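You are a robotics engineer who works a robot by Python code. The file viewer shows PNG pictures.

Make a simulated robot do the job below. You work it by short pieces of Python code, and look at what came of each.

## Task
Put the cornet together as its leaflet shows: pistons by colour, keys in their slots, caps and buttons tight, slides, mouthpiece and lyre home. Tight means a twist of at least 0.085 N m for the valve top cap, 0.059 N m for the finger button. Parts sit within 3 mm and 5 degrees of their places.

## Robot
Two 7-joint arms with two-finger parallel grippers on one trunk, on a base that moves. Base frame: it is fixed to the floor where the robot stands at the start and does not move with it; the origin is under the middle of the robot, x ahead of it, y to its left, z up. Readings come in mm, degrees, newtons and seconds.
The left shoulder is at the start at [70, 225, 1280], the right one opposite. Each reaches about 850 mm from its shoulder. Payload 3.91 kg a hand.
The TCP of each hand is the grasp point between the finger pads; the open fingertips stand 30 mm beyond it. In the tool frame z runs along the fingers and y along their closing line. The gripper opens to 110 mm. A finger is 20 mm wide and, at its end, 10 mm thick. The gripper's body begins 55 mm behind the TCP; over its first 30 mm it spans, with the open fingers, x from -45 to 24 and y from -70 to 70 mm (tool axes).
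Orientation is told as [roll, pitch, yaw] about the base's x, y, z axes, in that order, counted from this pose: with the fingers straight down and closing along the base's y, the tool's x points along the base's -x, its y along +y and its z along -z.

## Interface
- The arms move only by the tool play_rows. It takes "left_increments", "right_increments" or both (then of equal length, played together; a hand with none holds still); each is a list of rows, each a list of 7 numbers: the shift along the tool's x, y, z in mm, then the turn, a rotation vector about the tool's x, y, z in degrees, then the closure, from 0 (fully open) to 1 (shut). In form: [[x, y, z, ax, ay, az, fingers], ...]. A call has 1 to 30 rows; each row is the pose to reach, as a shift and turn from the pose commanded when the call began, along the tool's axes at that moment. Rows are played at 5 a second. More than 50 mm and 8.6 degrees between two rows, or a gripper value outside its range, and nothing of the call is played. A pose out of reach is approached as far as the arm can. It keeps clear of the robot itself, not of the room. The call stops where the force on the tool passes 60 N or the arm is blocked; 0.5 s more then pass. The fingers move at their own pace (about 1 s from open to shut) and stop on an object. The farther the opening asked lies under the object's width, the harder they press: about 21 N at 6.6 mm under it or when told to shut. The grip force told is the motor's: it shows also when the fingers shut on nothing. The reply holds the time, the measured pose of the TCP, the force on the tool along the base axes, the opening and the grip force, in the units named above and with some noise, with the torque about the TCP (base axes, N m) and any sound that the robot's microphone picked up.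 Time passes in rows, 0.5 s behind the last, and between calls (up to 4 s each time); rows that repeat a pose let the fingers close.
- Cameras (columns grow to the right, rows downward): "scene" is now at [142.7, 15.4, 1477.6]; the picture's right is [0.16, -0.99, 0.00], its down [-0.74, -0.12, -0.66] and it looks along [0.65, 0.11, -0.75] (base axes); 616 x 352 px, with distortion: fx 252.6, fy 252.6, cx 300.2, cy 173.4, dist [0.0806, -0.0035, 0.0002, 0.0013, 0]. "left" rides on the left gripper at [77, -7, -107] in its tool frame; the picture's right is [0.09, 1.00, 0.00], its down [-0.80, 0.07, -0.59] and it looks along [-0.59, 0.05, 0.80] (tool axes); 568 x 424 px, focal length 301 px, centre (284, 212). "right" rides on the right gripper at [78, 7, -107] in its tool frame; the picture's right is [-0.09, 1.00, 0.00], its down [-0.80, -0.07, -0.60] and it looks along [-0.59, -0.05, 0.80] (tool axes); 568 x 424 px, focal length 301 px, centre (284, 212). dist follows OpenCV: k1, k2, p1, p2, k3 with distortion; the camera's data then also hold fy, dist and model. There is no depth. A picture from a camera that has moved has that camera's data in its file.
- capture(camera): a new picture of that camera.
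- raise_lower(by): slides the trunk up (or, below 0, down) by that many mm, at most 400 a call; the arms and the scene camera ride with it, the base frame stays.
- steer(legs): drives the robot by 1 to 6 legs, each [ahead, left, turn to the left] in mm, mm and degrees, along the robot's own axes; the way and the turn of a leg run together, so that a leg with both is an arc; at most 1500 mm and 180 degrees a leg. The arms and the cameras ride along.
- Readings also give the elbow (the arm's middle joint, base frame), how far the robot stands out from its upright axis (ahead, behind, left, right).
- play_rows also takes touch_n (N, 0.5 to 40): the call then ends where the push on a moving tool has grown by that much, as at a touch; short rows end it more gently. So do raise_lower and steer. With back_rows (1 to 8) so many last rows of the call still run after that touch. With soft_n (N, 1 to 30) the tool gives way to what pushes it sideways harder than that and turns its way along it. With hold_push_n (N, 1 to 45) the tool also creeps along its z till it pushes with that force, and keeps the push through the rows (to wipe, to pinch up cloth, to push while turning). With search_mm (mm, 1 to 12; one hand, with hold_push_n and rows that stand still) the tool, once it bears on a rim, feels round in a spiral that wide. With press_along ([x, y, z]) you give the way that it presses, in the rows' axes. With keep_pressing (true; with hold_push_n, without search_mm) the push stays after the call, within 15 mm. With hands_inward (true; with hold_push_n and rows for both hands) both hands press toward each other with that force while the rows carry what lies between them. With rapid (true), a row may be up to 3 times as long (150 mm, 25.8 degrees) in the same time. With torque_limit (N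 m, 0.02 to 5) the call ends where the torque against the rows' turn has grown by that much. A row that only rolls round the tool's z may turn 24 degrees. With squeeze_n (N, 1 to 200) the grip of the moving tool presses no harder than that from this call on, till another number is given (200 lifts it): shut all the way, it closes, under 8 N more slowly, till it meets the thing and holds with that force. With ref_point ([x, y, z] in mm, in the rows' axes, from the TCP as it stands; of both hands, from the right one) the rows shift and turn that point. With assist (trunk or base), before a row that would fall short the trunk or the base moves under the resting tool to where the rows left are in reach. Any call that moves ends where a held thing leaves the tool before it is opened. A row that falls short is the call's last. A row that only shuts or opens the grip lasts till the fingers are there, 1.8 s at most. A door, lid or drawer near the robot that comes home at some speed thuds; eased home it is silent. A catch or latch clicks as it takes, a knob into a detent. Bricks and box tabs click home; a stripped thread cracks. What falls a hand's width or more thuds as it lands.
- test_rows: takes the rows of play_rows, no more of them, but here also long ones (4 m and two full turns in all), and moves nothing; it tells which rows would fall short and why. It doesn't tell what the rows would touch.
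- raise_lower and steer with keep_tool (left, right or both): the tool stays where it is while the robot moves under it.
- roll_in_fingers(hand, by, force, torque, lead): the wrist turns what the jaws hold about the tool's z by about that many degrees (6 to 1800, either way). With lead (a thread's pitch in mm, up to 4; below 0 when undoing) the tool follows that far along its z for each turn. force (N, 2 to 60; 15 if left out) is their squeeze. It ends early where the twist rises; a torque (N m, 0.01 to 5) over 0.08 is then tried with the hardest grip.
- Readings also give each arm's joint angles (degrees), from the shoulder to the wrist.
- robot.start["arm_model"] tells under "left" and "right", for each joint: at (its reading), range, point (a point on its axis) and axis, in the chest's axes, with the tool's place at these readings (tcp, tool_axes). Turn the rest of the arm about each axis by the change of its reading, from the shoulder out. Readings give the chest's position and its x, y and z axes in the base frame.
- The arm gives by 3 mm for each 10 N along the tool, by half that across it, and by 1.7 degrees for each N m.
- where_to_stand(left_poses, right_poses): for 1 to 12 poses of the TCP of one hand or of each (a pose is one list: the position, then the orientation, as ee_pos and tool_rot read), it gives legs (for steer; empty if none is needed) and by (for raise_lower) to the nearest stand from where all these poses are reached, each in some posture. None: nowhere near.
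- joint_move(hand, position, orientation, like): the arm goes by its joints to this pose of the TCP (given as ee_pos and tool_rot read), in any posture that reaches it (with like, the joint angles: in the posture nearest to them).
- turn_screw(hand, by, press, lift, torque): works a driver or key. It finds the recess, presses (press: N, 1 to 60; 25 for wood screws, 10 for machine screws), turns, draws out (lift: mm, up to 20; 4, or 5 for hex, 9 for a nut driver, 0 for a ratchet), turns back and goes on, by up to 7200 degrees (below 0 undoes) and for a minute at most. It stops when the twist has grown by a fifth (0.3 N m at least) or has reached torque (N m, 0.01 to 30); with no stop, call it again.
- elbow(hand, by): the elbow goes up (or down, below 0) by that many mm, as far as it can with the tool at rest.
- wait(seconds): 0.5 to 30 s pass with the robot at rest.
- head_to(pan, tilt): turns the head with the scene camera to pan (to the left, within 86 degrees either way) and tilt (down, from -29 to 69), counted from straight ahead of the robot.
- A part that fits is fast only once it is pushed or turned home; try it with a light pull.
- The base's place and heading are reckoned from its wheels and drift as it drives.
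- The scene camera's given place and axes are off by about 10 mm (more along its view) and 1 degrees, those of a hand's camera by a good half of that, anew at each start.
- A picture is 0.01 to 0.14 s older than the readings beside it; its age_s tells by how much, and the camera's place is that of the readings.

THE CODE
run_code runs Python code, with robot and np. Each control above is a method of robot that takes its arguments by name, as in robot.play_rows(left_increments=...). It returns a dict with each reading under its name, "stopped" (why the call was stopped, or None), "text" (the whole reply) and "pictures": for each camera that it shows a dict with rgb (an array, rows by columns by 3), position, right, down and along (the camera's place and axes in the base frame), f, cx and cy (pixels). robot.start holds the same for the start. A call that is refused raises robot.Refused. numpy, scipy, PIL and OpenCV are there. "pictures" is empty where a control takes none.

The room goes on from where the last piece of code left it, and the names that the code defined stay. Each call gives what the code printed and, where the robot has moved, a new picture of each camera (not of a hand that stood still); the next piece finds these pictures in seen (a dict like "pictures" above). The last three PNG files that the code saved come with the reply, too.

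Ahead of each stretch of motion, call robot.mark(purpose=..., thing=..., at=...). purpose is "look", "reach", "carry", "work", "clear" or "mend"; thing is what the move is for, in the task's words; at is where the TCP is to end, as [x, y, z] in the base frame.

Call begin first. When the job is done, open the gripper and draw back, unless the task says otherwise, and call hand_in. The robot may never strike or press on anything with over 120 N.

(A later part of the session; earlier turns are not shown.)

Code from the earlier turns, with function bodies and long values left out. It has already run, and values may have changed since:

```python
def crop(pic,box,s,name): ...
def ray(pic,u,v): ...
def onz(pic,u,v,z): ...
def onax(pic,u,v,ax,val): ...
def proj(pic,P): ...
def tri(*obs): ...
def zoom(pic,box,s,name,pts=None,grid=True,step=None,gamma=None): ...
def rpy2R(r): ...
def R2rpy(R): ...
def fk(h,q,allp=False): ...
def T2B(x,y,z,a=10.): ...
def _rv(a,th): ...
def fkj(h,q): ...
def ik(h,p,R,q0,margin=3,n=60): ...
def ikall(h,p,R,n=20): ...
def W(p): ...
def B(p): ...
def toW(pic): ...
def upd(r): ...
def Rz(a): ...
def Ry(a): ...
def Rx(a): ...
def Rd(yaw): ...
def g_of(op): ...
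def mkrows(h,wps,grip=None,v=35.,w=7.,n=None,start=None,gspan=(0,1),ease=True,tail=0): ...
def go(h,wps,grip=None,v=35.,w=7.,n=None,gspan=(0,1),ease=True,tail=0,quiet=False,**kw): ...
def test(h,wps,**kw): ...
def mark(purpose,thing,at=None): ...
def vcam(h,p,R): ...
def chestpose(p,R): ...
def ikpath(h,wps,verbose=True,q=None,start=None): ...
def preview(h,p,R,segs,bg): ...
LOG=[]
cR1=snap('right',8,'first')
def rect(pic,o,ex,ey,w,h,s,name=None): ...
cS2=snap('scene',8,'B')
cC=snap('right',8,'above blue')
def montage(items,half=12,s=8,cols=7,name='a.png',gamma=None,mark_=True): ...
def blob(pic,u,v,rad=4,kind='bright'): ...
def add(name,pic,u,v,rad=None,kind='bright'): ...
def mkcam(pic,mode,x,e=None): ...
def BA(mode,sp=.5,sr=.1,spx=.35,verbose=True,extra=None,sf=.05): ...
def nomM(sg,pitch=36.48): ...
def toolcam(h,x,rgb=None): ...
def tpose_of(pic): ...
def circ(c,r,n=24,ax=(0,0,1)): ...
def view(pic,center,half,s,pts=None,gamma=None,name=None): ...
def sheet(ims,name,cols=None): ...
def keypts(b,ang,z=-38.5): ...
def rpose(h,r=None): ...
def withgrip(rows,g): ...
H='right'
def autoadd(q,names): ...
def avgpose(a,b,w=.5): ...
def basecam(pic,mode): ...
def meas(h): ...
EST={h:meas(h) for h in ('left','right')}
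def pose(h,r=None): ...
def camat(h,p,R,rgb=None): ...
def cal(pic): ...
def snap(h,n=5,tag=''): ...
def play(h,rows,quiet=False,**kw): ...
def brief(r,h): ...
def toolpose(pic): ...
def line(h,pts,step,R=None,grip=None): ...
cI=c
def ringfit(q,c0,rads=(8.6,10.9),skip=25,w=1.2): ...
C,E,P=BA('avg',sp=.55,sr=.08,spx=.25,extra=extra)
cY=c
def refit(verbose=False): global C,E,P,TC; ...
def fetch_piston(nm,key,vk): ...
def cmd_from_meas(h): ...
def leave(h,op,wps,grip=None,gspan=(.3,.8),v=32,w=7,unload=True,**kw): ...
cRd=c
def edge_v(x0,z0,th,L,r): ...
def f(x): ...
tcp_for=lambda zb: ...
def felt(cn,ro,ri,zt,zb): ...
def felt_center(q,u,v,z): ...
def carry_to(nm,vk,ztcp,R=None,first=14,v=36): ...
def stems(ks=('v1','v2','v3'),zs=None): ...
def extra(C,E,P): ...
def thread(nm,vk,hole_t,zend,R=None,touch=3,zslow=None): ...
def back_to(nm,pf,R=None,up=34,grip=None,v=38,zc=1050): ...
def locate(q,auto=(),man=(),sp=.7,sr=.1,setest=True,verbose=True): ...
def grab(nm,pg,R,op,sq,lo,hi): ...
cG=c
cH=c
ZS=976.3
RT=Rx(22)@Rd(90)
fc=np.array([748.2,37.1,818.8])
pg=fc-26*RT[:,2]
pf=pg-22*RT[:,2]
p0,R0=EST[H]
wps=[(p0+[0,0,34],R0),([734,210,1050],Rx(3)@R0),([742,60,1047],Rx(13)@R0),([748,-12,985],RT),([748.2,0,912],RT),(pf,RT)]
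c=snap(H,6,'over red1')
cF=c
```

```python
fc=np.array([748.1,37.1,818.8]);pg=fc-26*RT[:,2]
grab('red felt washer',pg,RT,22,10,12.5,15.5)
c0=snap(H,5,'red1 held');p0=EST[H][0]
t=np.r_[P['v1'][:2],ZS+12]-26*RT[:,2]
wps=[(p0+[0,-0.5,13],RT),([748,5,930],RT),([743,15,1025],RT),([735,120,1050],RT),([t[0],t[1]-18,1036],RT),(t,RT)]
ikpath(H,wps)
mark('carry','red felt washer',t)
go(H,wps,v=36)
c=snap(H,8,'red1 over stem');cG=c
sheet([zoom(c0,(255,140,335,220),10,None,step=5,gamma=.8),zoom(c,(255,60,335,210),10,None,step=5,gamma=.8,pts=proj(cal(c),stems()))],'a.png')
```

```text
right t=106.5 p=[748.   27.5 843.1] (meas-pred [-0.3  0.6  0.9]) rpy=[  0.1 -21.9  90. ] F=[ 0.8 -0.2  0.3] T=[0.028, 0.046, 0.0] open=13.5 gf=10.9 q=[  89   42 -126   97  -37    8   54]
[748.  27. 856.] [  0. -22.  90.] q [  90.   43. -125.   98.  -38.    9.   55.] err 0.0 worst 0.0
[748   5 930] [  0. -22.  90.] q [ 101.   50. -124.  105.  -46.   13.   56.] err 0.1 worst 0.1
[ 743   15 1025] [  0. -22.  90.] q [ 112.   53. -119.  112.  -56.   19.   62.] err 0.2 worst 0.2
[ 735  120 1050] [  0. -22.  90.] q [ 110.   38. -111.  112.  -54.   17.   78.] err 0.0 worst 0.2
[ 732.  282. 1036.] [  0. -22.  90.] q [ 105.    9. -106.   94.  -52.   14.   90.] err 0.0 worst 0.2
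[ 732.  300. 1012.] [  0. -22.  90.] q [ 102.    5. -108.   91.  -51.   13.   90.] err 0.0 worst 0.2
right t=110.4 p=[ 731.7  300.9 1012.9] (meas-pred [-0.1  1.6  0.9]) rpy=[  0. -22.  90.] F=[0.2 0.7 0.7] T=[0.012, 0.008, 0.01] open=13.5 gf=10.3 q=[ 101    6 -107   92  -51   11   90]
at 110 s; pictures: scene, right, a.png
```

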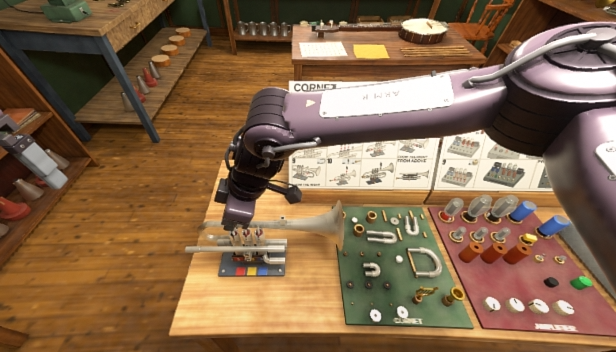

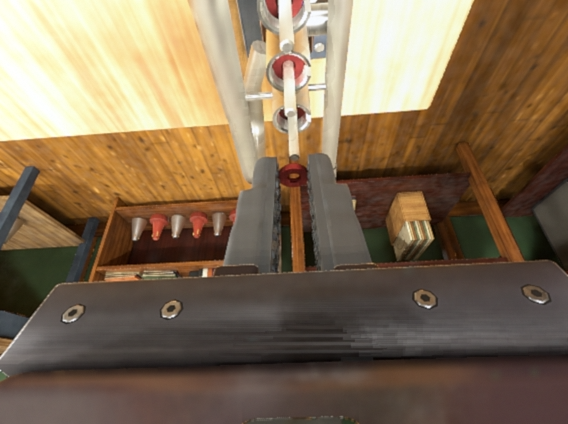

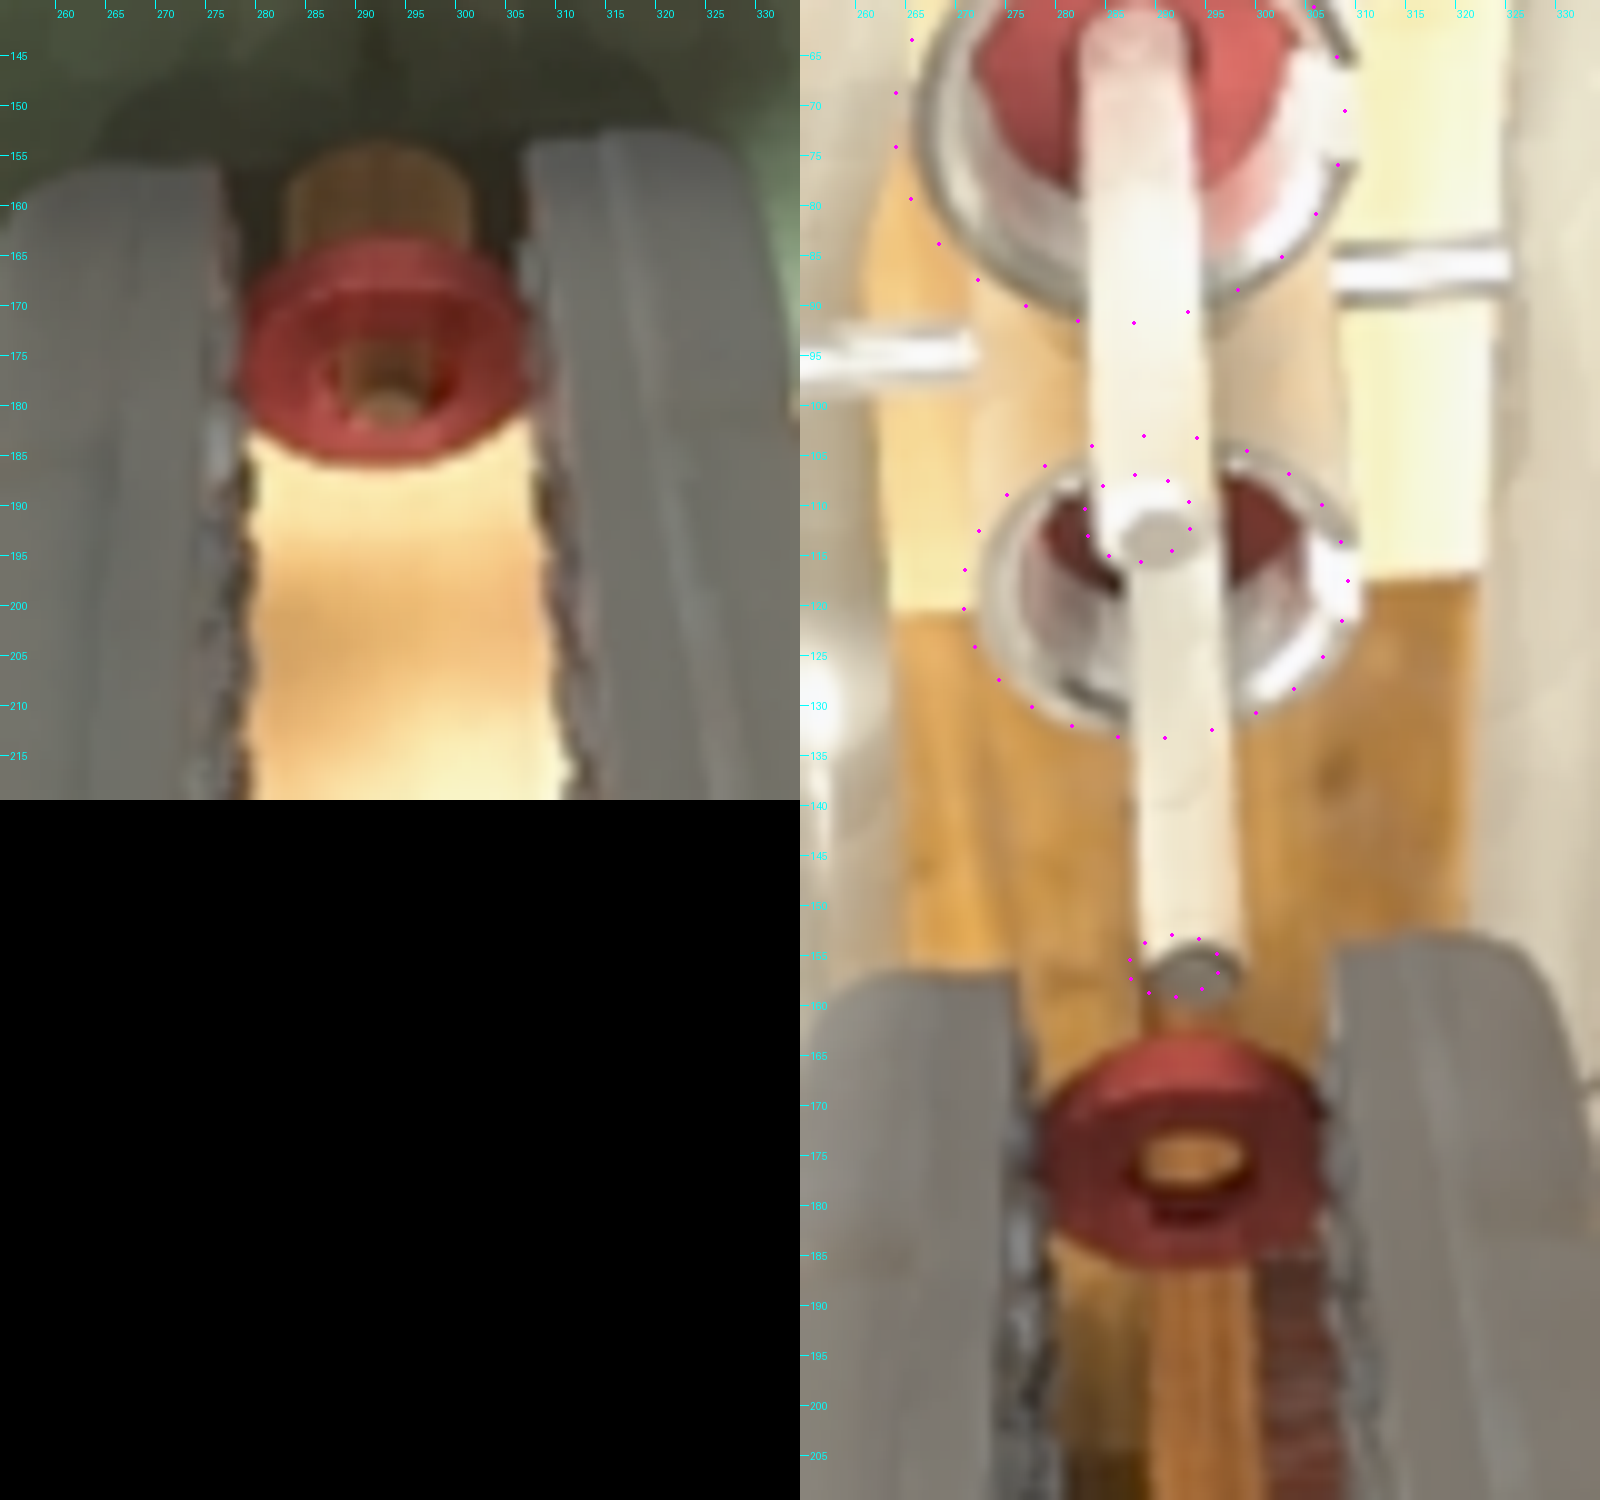

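```python
locate(c0,['blk1','blk2','btn2','pin1'],setest=False)
hw=onz(cal(c0),293.0,177.3,820.3);print(hw);hole=c0['est'][1].T@(hw-c0['est'][0]);print('hole',hole)
s3=blob(cG,286.5,47,4,'dark');print(s3)
locate(cG,[],[(P['st1'],(293.7,157.3)),(P['st2'],(290.3,113.3)),(P['v1'],(291.3,119.0)),(P['v2'],(288.1,72.3))])
zoom(cG,(255,0,335,100),10,'a.png',step=5,gamma=1.3,pts=proj(cal(cG),np.vstack([stems(('v2',)),circ(P['v3'],10.6),circ(P['st3'],1.7,10)])))
print('stem in tool',EST[H][1].T@(P['st1']-EST[H][0]),'hole now',EST[H][0]+EST[H][1]@hole)
```

```text
located [748.03  28.52 843.51] shift [0.01 1.01 0.37 0.02 0.   0.04] [('blk1', [-0.8, -0.0]), ('blk2', [0.2, -0.4]), ('btn2', [0.1, 0.2]), ('pin1', [0.1, 0.5])]
[748.04  37.34 820.3 ]
hole [ 0.49 -0.05 24.82]
(np.float64(286.59), np.float64(48.02))
located [ 732.51  301.06 1012.19] shift [ 0.78  0.18 -0.74  0.06  0.    0.02] [('m', [0.1, -0.3]), ('m', [-0.4, -0.9]), ('m', [0.2, 0.5]), ('m', [0.1, 0.5])]
stem in tool [ 5.23  0.86 36.72] hole now [732.54 309.94 989.  ]
at 110 s; pictures: a.png
```

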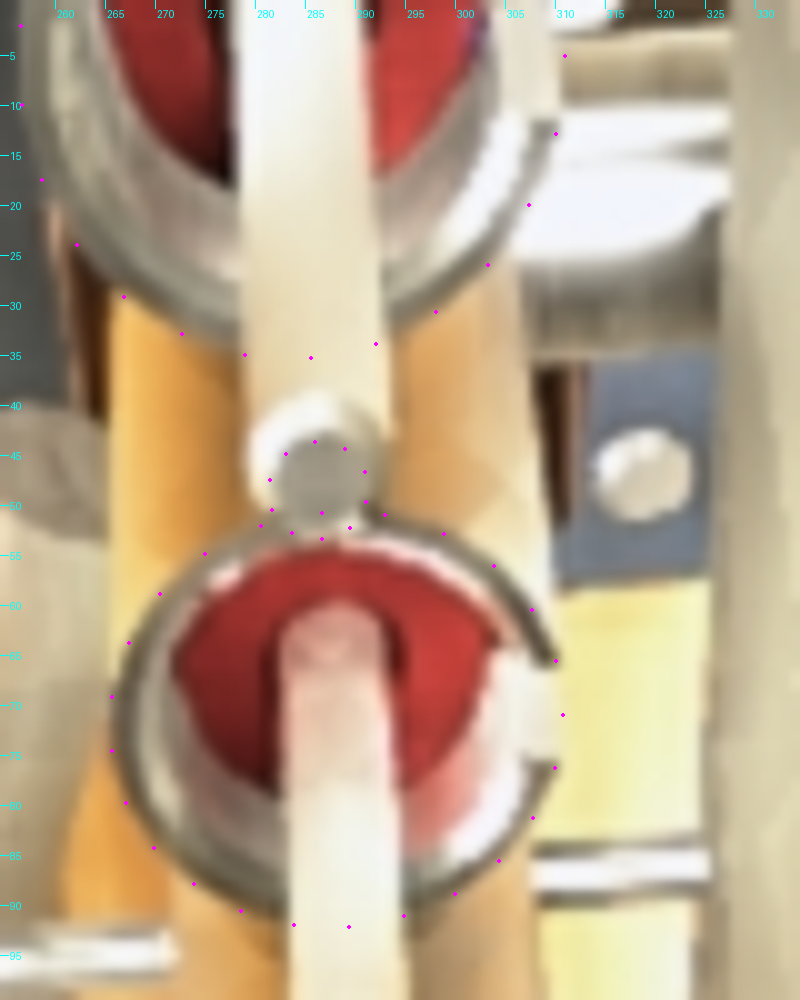

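```python
def thread2(nm,axy,hole_t,zhole_end,R,touch=3,zslow=None,bias=(-.35,0)):
    d=R@np.array(hole_t);t=np.array(axy[:2])+bias-d[:2];z0=EST[H][0][2]
    zs=(zslow or ZS-1)-d[2];zend=zhole_end-d[2]
    mark('work',nm,[t[0],t[1],zend])
    rows=line(H,[[t[0],t[1],z0-3],[t[0],t[1],zs],[t[0],t[1],zend]],[3.3,2.2,4.5],R=R)
    return play(H,rows,touch_n=touch)
r=thread2('red felt washer',P['st1'],hole,960.8,RT)
c=snap(H,5,'red1 threaded');a=zoom(c,(255,130,335,230),8,None,step=5,gamma=.7)
if not r['stopped']:
    mark('clear','red felt washer',EST[H][0]);play(H,[[0,0,0,0,0,0,g_of(24)]])
c=snap(H,5,'red1 dropped');b=zoom(c,(255,130,335,230),8,None,step=5,gamma=.7,pts=proj(cal(c),circ(P['v1']+[0,0,-6.5],7.5)))
sheet([a,b],'a.png')
```

```text
right t=112.7 p=[731.3 301.3 984. ] (meas-pred [ 0.2  0.8 -0.2]) rpy=[  0. -22.  90.] F=[-0.1  0.4 -0.5] T=[-0.026, 0.025, 0.01] open=13.5 gf=10.6 q=[  99    5 -110   91  -48    9   89]
right t=113.5 p=[731.3 301.5 984. ] (meas-pred [0.3 0.5 0.2]) rpy=[  0.1 -22.   90. ] F=[ 0.3 -0.4 -0.1] T=[-0.028, 0.015, 0.0] open=24.3 gf=0.2 q=[  99    5 -110   90  -49   10   89]
at 114 s; pictures: scene, right, a.png
```

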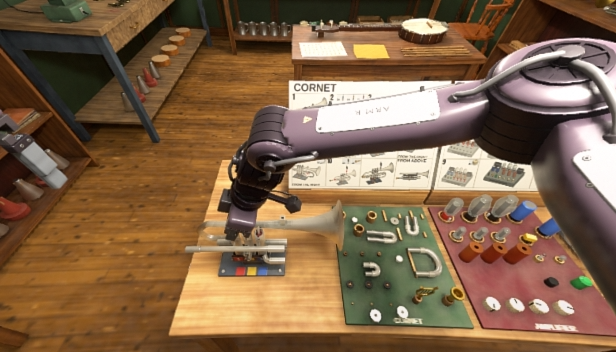

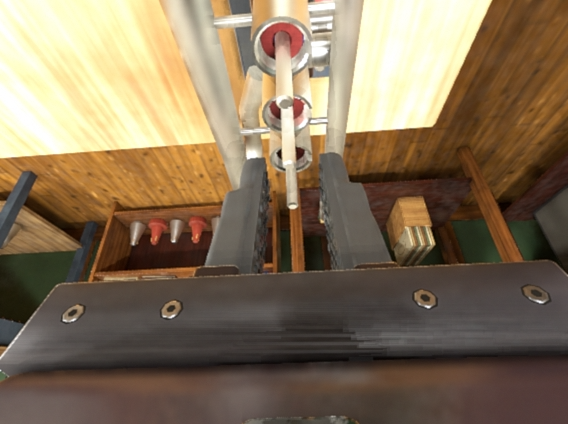

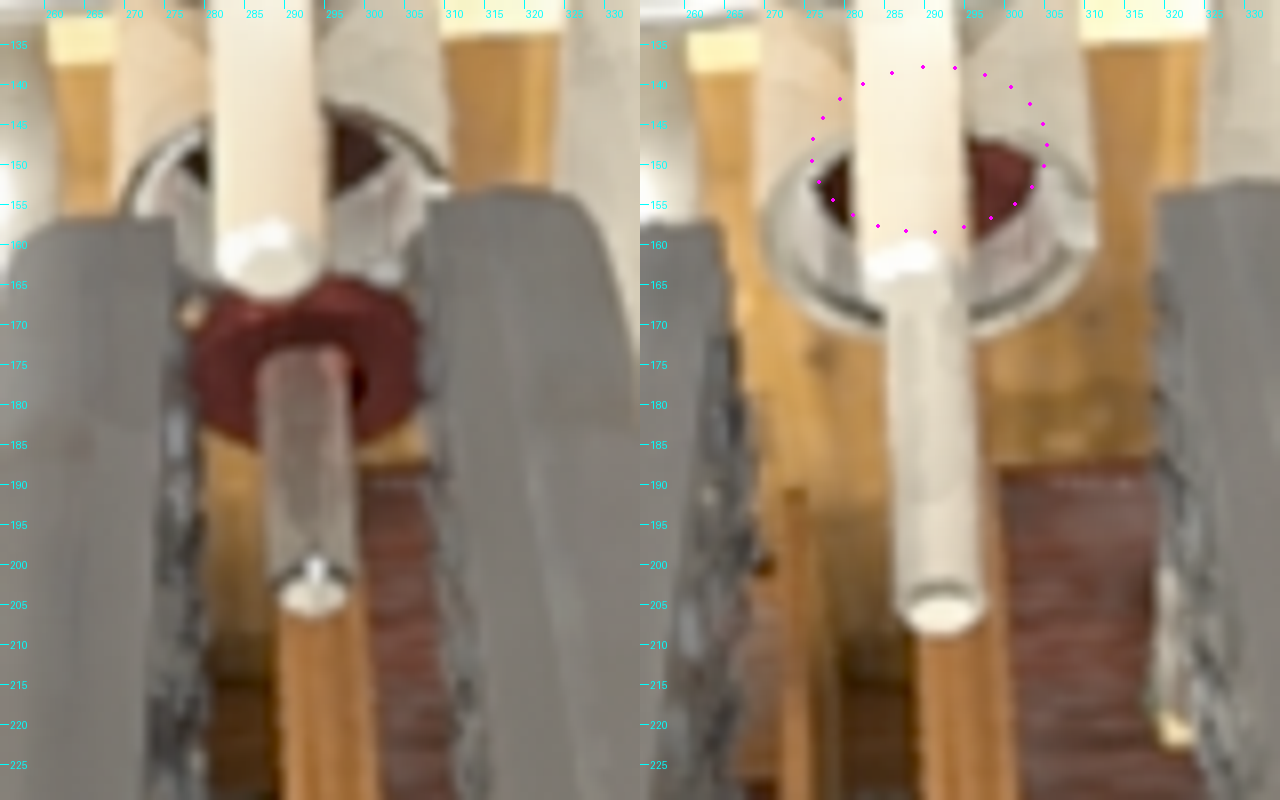

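```python
ims=[zoom(cR1,(0,35,125,110),7,None),zoom(cC,(30,150,155,270),7,None),zoom(cY,(60,195,185,290),7,None),zoom(cS2,(400,275,475,320),11,None,step=5)]
sheet(ims,'a.png',2)
zoom(LOG[8],(0,180,125,310),7,'b.png')
```

```text
at 114 s; pictures: a.png, b.png
```

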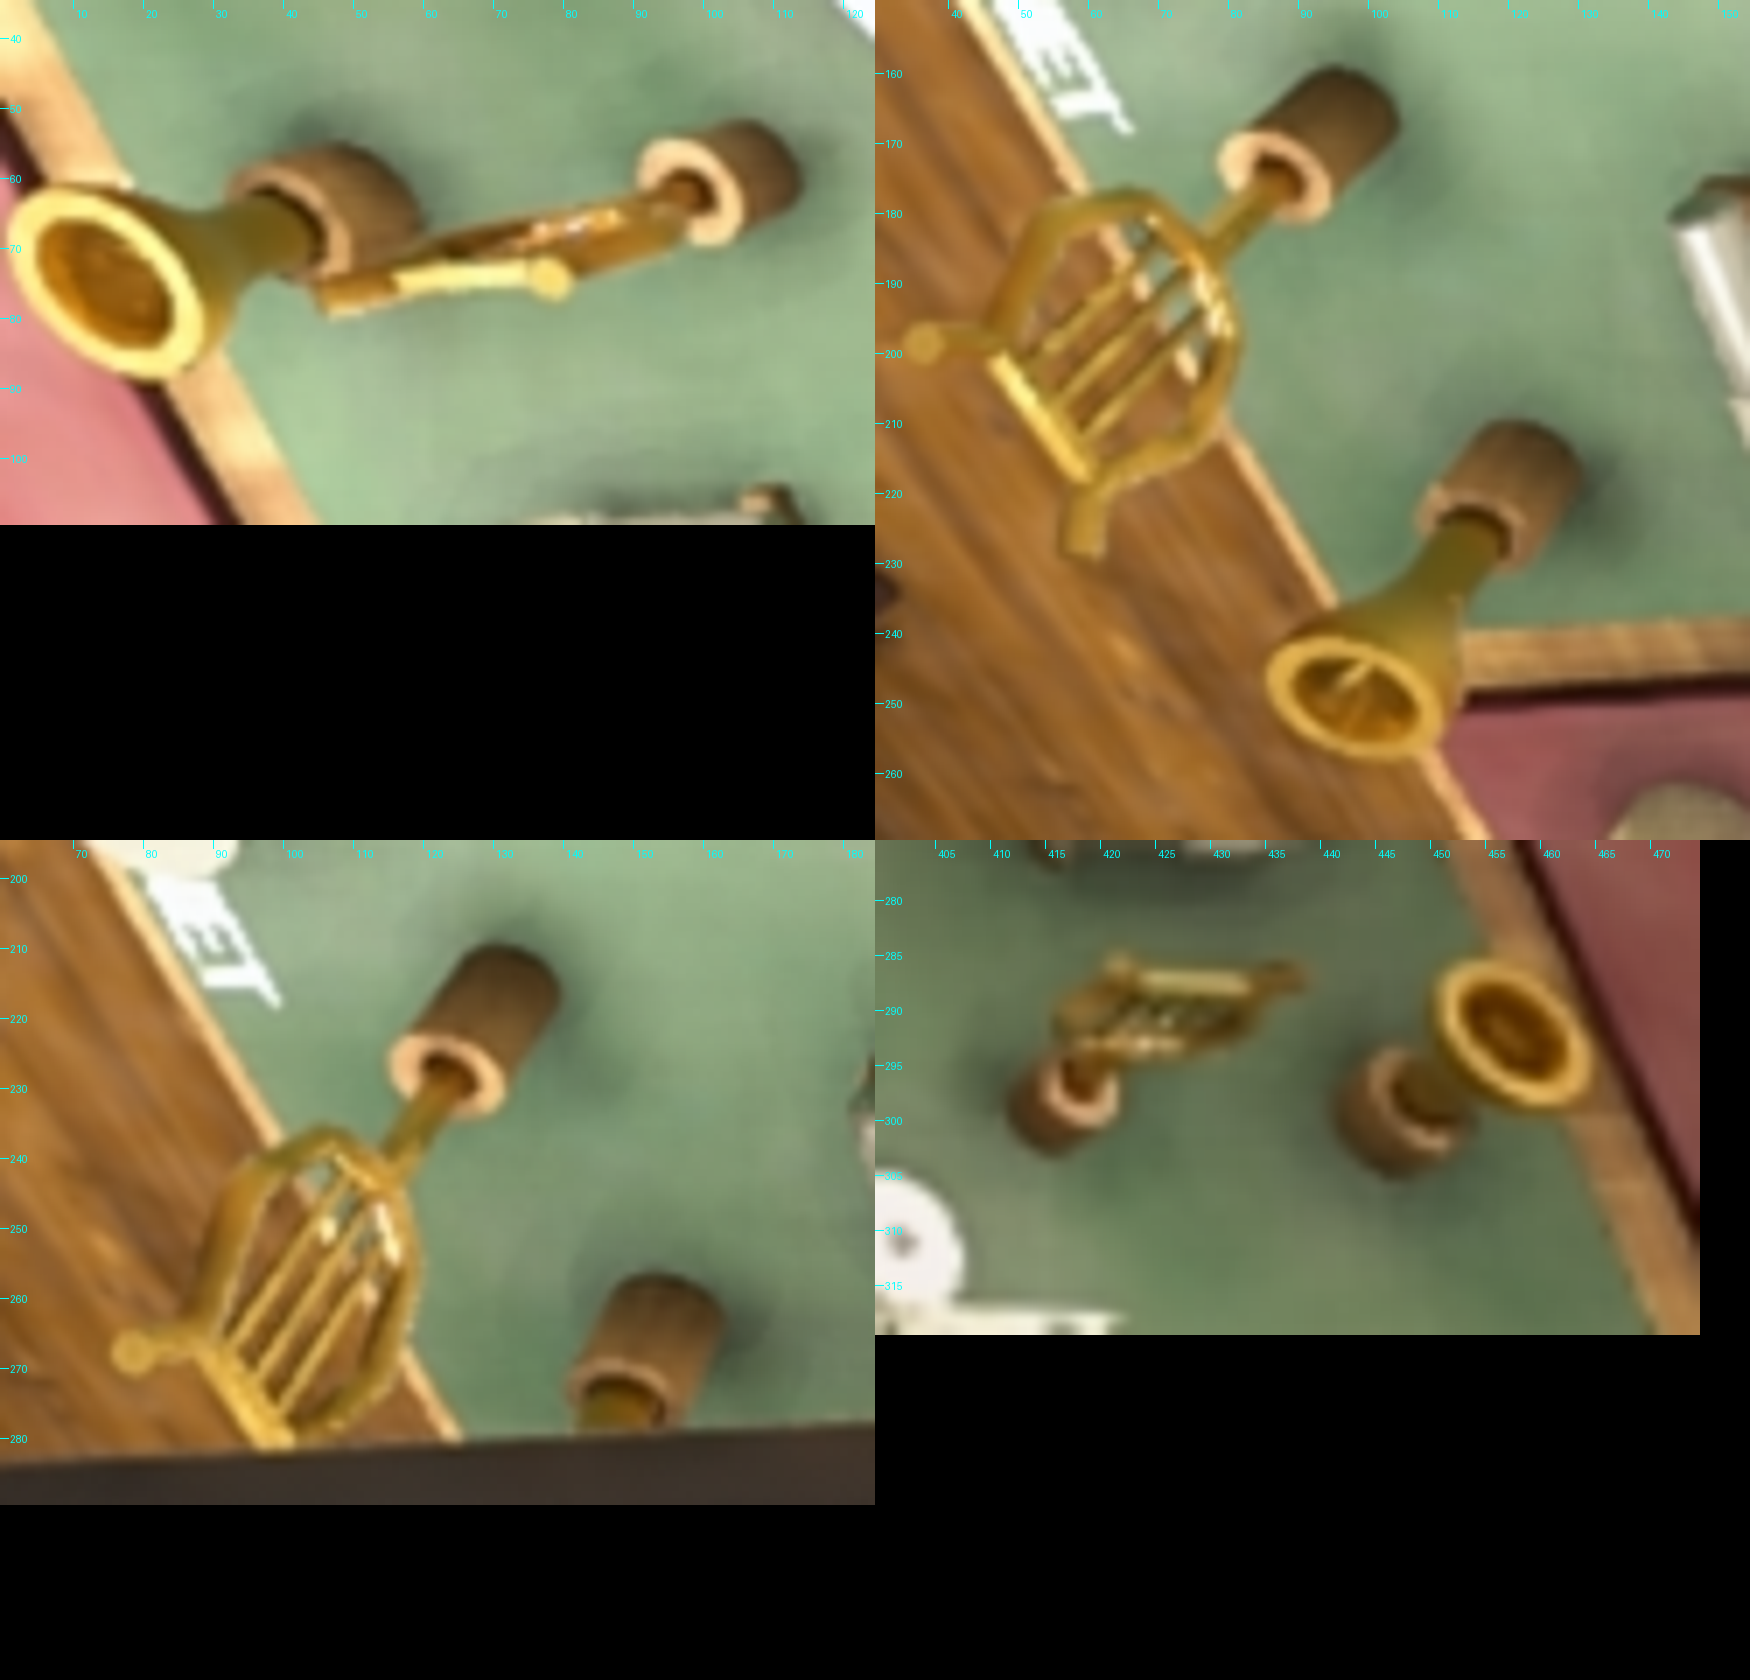

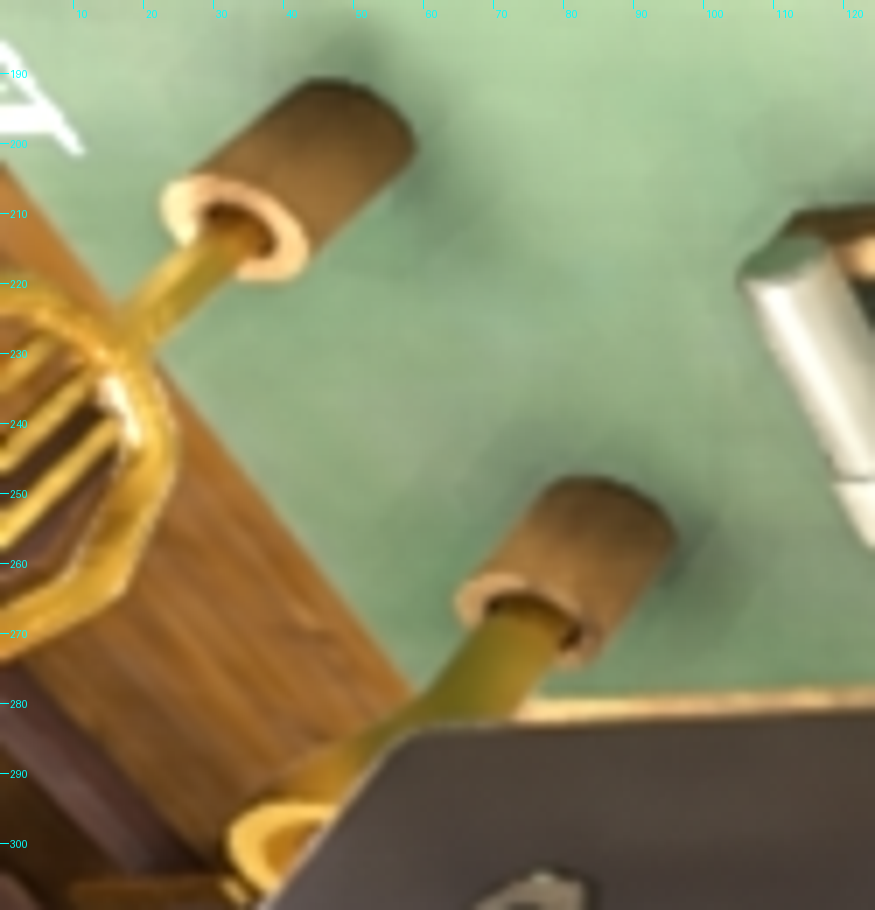

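```python
a,b,c_,d,e=cal(cR1),cal(cC),cal(cY),cal(cS2),cal(LOG[8])
T={'hornL':tri((a,78,74.3),(b,36.5,198.7),(c_,78.5,267.7)),'hornR':tri((a,46,77.5),(b,59,227)),'lycup':tri((a,98.2,61.8),(b,86.5,174.7),(c_,123.3,228.2),(e,33,212)),
'lybarL':tri((b,46.7,201),(c_,88.5,268)),'lybot':tri((b,77,187),(c_,114.5,242.5),(e,17,229.5)),'mprim':tri((a,14.2,75),(b,98,249.2),(d,457.5,292)),'mpcup':tri((b,114.7,225),(e,74.5,268),(c_,148,275))}
for k,v in T.items(): print(k,*v)
```

```text
hornL [638.93 -97.98 897.69] [0.08, 0.17, 0.12]
hornR [ 639.6  -130.8   895.94] [0.37, 0.37]
lycup [ 638.75 -112.65  831.32] [0.19, 0.14, 0.16, 0.11]
lybarL [ 640.68 -104.39  892.15] [0.09, 0.09]
lybot [ 636.87 -116.03  849.43] [0.34, 0.69, 0.51]
mprim [ 638.85 -182.49  870.24] [0.15, 0.15, 0.06]
mpcup [ 639.48 -181.    830.86] [0.24, 0.3, 0.44]
at 114 s; pictures: none, as the robot has not moved
```

```python
RC=Rd(120)
p0,R0=EST[H];pf=np.r_[P['capB'][:2],868.]
wps=[(p0+[0,-3,36],R0),([715,215,1048],Rz(4)@Rx(15)@Rd(90)),([655,80,1030],Rz(18)@Rx(4)@Rd(90)),([610,0,945],Rd(118)),(pf,RC)]
ikpath(H,wps)
mark('reach','valve top cap',pf-[0,0,22])
go(H,wps,v=38,w=8,grip=g_of(38),gspan=(.2,.7))
c=snap(H,6,'over capB');cF=c
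locate(cF,['blk3','pin3','btn1'])
def capm(cn,zt,ro=12.7,h=14.5): return np.vstack([circ([cn[0],cn[1],zt],ro,36),circ([cn[0],cn[1],zt],3,12),circ([cn[0],cn[1],zt-h],ro,36)])
zoom(c,(245,110,345,210),10,'a.png',step=5,gamma=1.,pts=proj(cal(c),capm(P['capB'],823.3)))
```

```text
[ 731.  298. 1020.] [  0. -22.  90.] q [ 102.    6. -107.   91.  -51.   13.   90.] err 0.0 worst 0.1
[ 715  215 1048] [  0. -15.  94.] q [ 110.   16. -108.  104.  -58.   17.   87.] err 0.1 worst 0.1
[ 655   80 1030] [ -0.  -4. 108.] q [ 117.   32. -116.  125.  -64.   13.   73.] err 0.0 worst 0.1
[610   0 945] [  0.   0. 118.] q [ 111.   42. -131.  133.  -60.   -5.   56.] err 0.0 worst 0.1
[603.  -9. 868.] [  0.   0. 120.] q [ 100.   39. -137.  125.  -51.  -16.   47.] err 0.2 worst 0.2
right t=117.1 p=[602.1  -9.2 868.9] (meas-pred [-1.6  0.6  1.6]) rpy=[  0.    0.1 119.9] F=[ 0.3 -0.1  0.3] T=[0.009, 0.049, 0.0] open=37.6 gf=0.1 q=[  92   45 -127  126  -60  -19   45]
located [601.71  -9.86 868.84] shift [-0.34 -0.68 -0.06 -0.01  0.01 -0.01] [('pin3', [0.1, -0.0])]
at 117 s; pictures: scene, right, a.png
```

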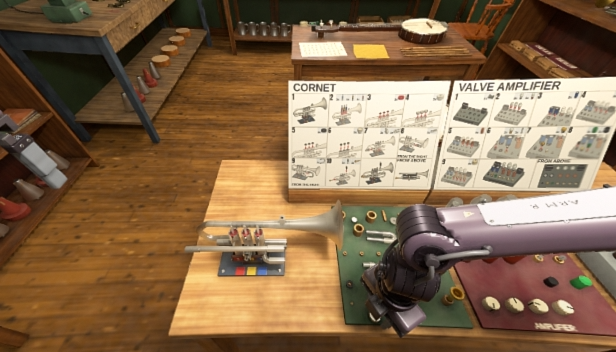

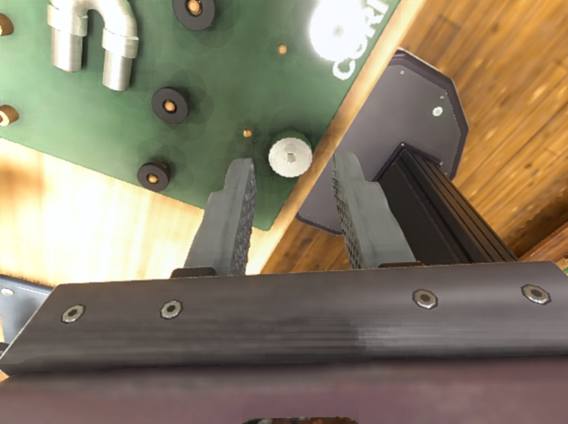

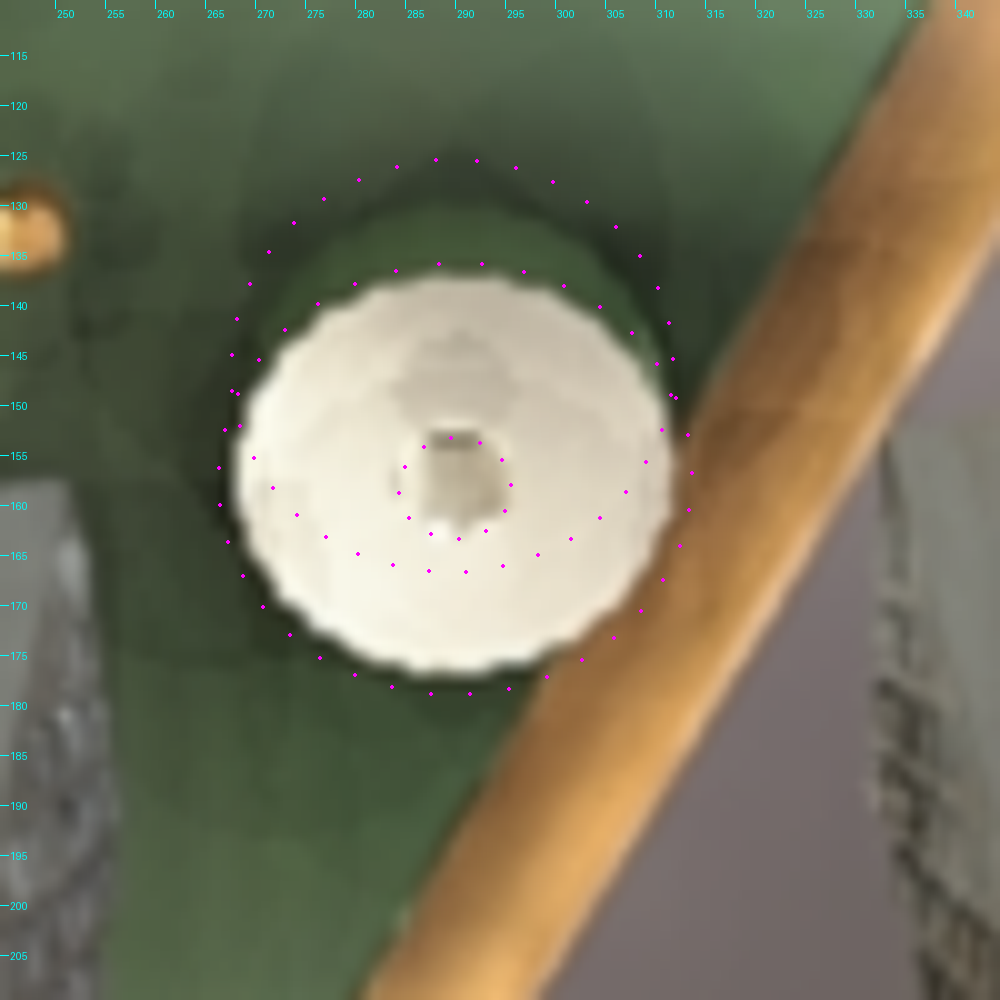

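```python
q28=LOG[28];q32=[q for q in LOG if q['tag']=='over red2'][0];q29=LOG[29]
ims=[view(q,P[k]-[0,0,6],36,8,None,gamma=.6) for q,k in ((q28,'capB'),(q28,'capC'),(cRd,'capC'))]+[view(q,P[k]-[0,0,6],36,8,capm(P[k],823.3,12,14.5),gamma=.6) for q,k in ((q28,'capB'),(q28,'capC'),(cRd,'capC'))]
sheet(ims,'a.png',3)
q=[q for q in LOG if q['tag']=='over red1'][0]
ims=[view(q,P[k]-[0,0,6],30,10,None,gamma=.6) for k in ('btn2','btn3')]+[view(cRd,P['btn1']-[0,0,6],30,10,None,gamma=.6)]
sheet(ims,'b.png',3)
```

```text
at 117 s; pictures: a.png, b.png
```

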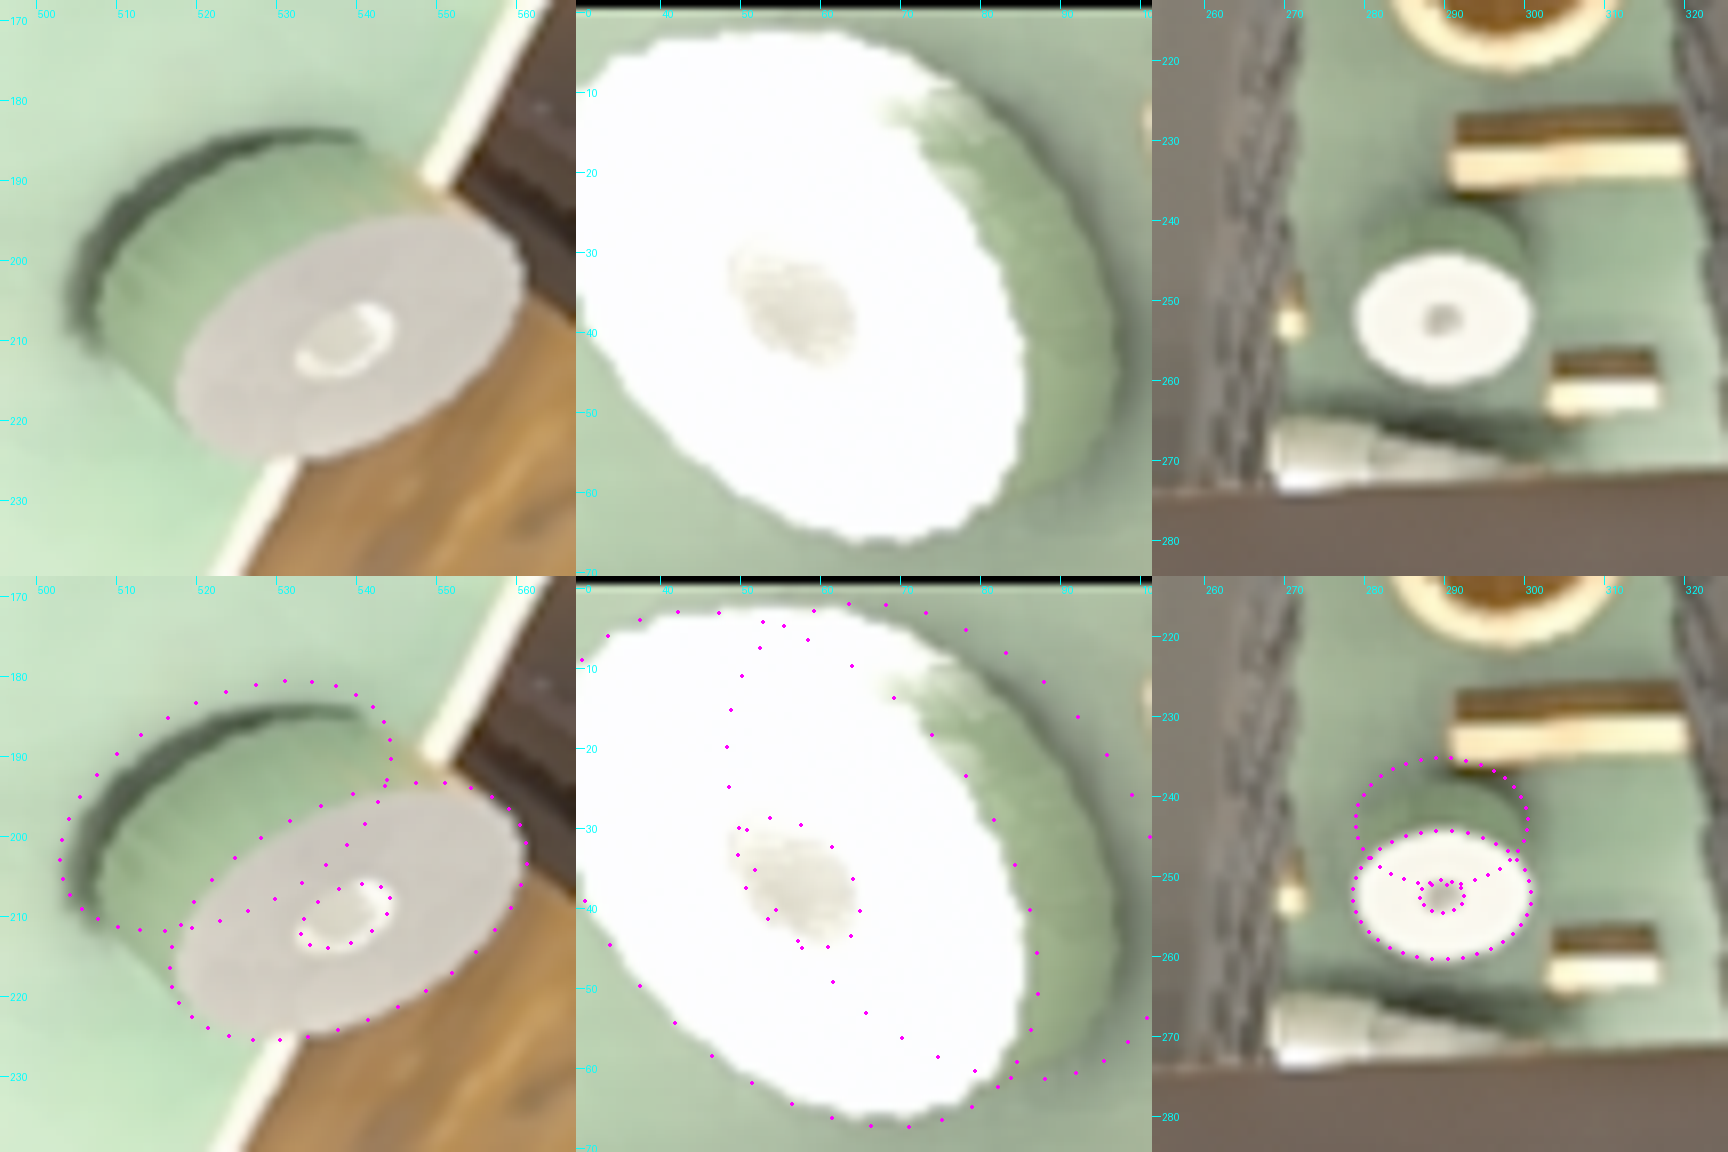

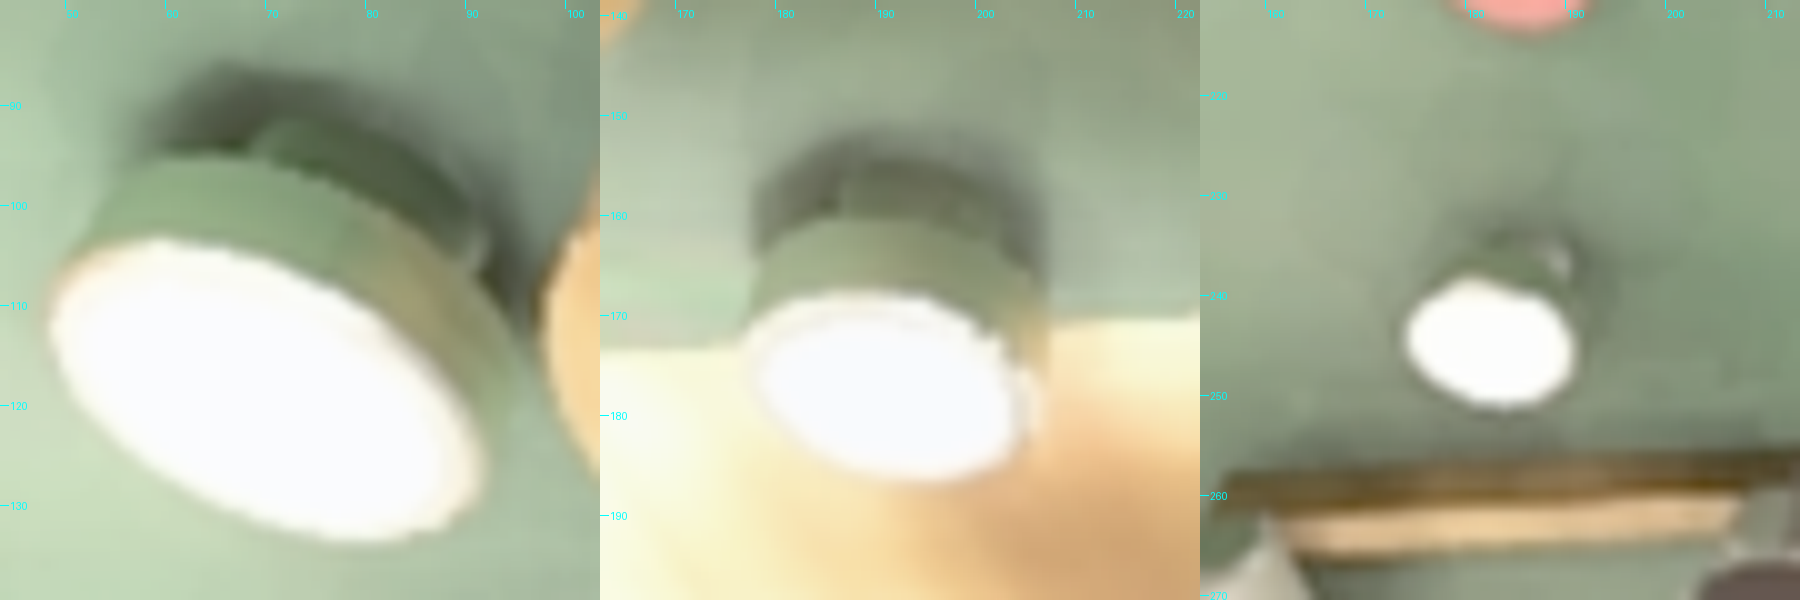

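```python
cc=onz(cal(cF),289.8,157.6,823.3);print(cc,P['capB'])
grab('valve top cap',[cc[0],cc[1],846.2],RC,33,14,20,25)
c0=snap(H,5,'capB held');p0=EST[H][0]
R1_=Rd(145);t=np.r_[P['v3'][:2],ZS+6+15+22.9]
wps=[(p0+[0,0,25],RC),([625,40,960],Rd(124)),([680,150,1035],Rd(134)),([t[0]-8,t[1]-15,1040],Rd(143)),(t,R1_)]
mark('carry','valve top cap',t)
go(H,wps,v=36)
c=snap(H,8,'cap over v3');cG=c
sheet([zoom(c0,(250,135,340,225),9,None,step=5,gamma=.8),zoom(c,(230,100,370,240),8,None,step=5,gamma=1.,pts=proj(cal(c),stems()))],'a.png')
```

```text
[603.23  -9.87 823.3 ] [602.92  -9.49 823.25]
right t=119.1 p=[603.3 -10.  846. ] (meas-pred [ 0.4 -0.4 -0.7]) rpy=[  0.  -0. 120.] F=[ 0.  -0.3  1.6] T=[-0.023, -0.016, -0.03] open=21.9 gf=11.8 q=[  88   45 -126  123  -58  -20   42]
right t=122.4 p=[ 731.5  253.4 1020.4] (meas-pred [-0.9 -0.6  0.4]) rpy=[ -0.   -0.  144.9] F=[ 0.7 -0.5 -0.7] T=[-0.015, 0.033, 0.02] open=21.9 gf=12.4 q=[ 111   -5 -112   86  -68   22   36]
at 122 s; pictures: scene, right
```

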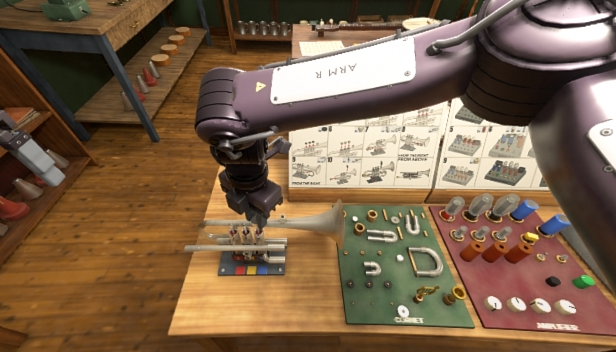

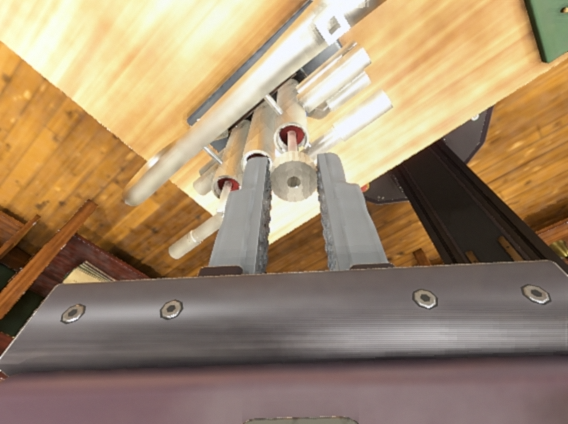

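```python
zoom(cG,(205,105,345,215),10,'a.png',step=5,gamma=1.3,pts=proj(cal(cG),stems()))
zoom(c0,(250,135,340,225),9,'b.png',step=5,gamma=.8)
zoom(cG,(300,0,410,130),8,'c.png',step=5,gamma=2,pts=proj(cal(cG),[P['lyrehole']]))
```

```text
at 122 s; pictures: a.png, b.png, c.png
```

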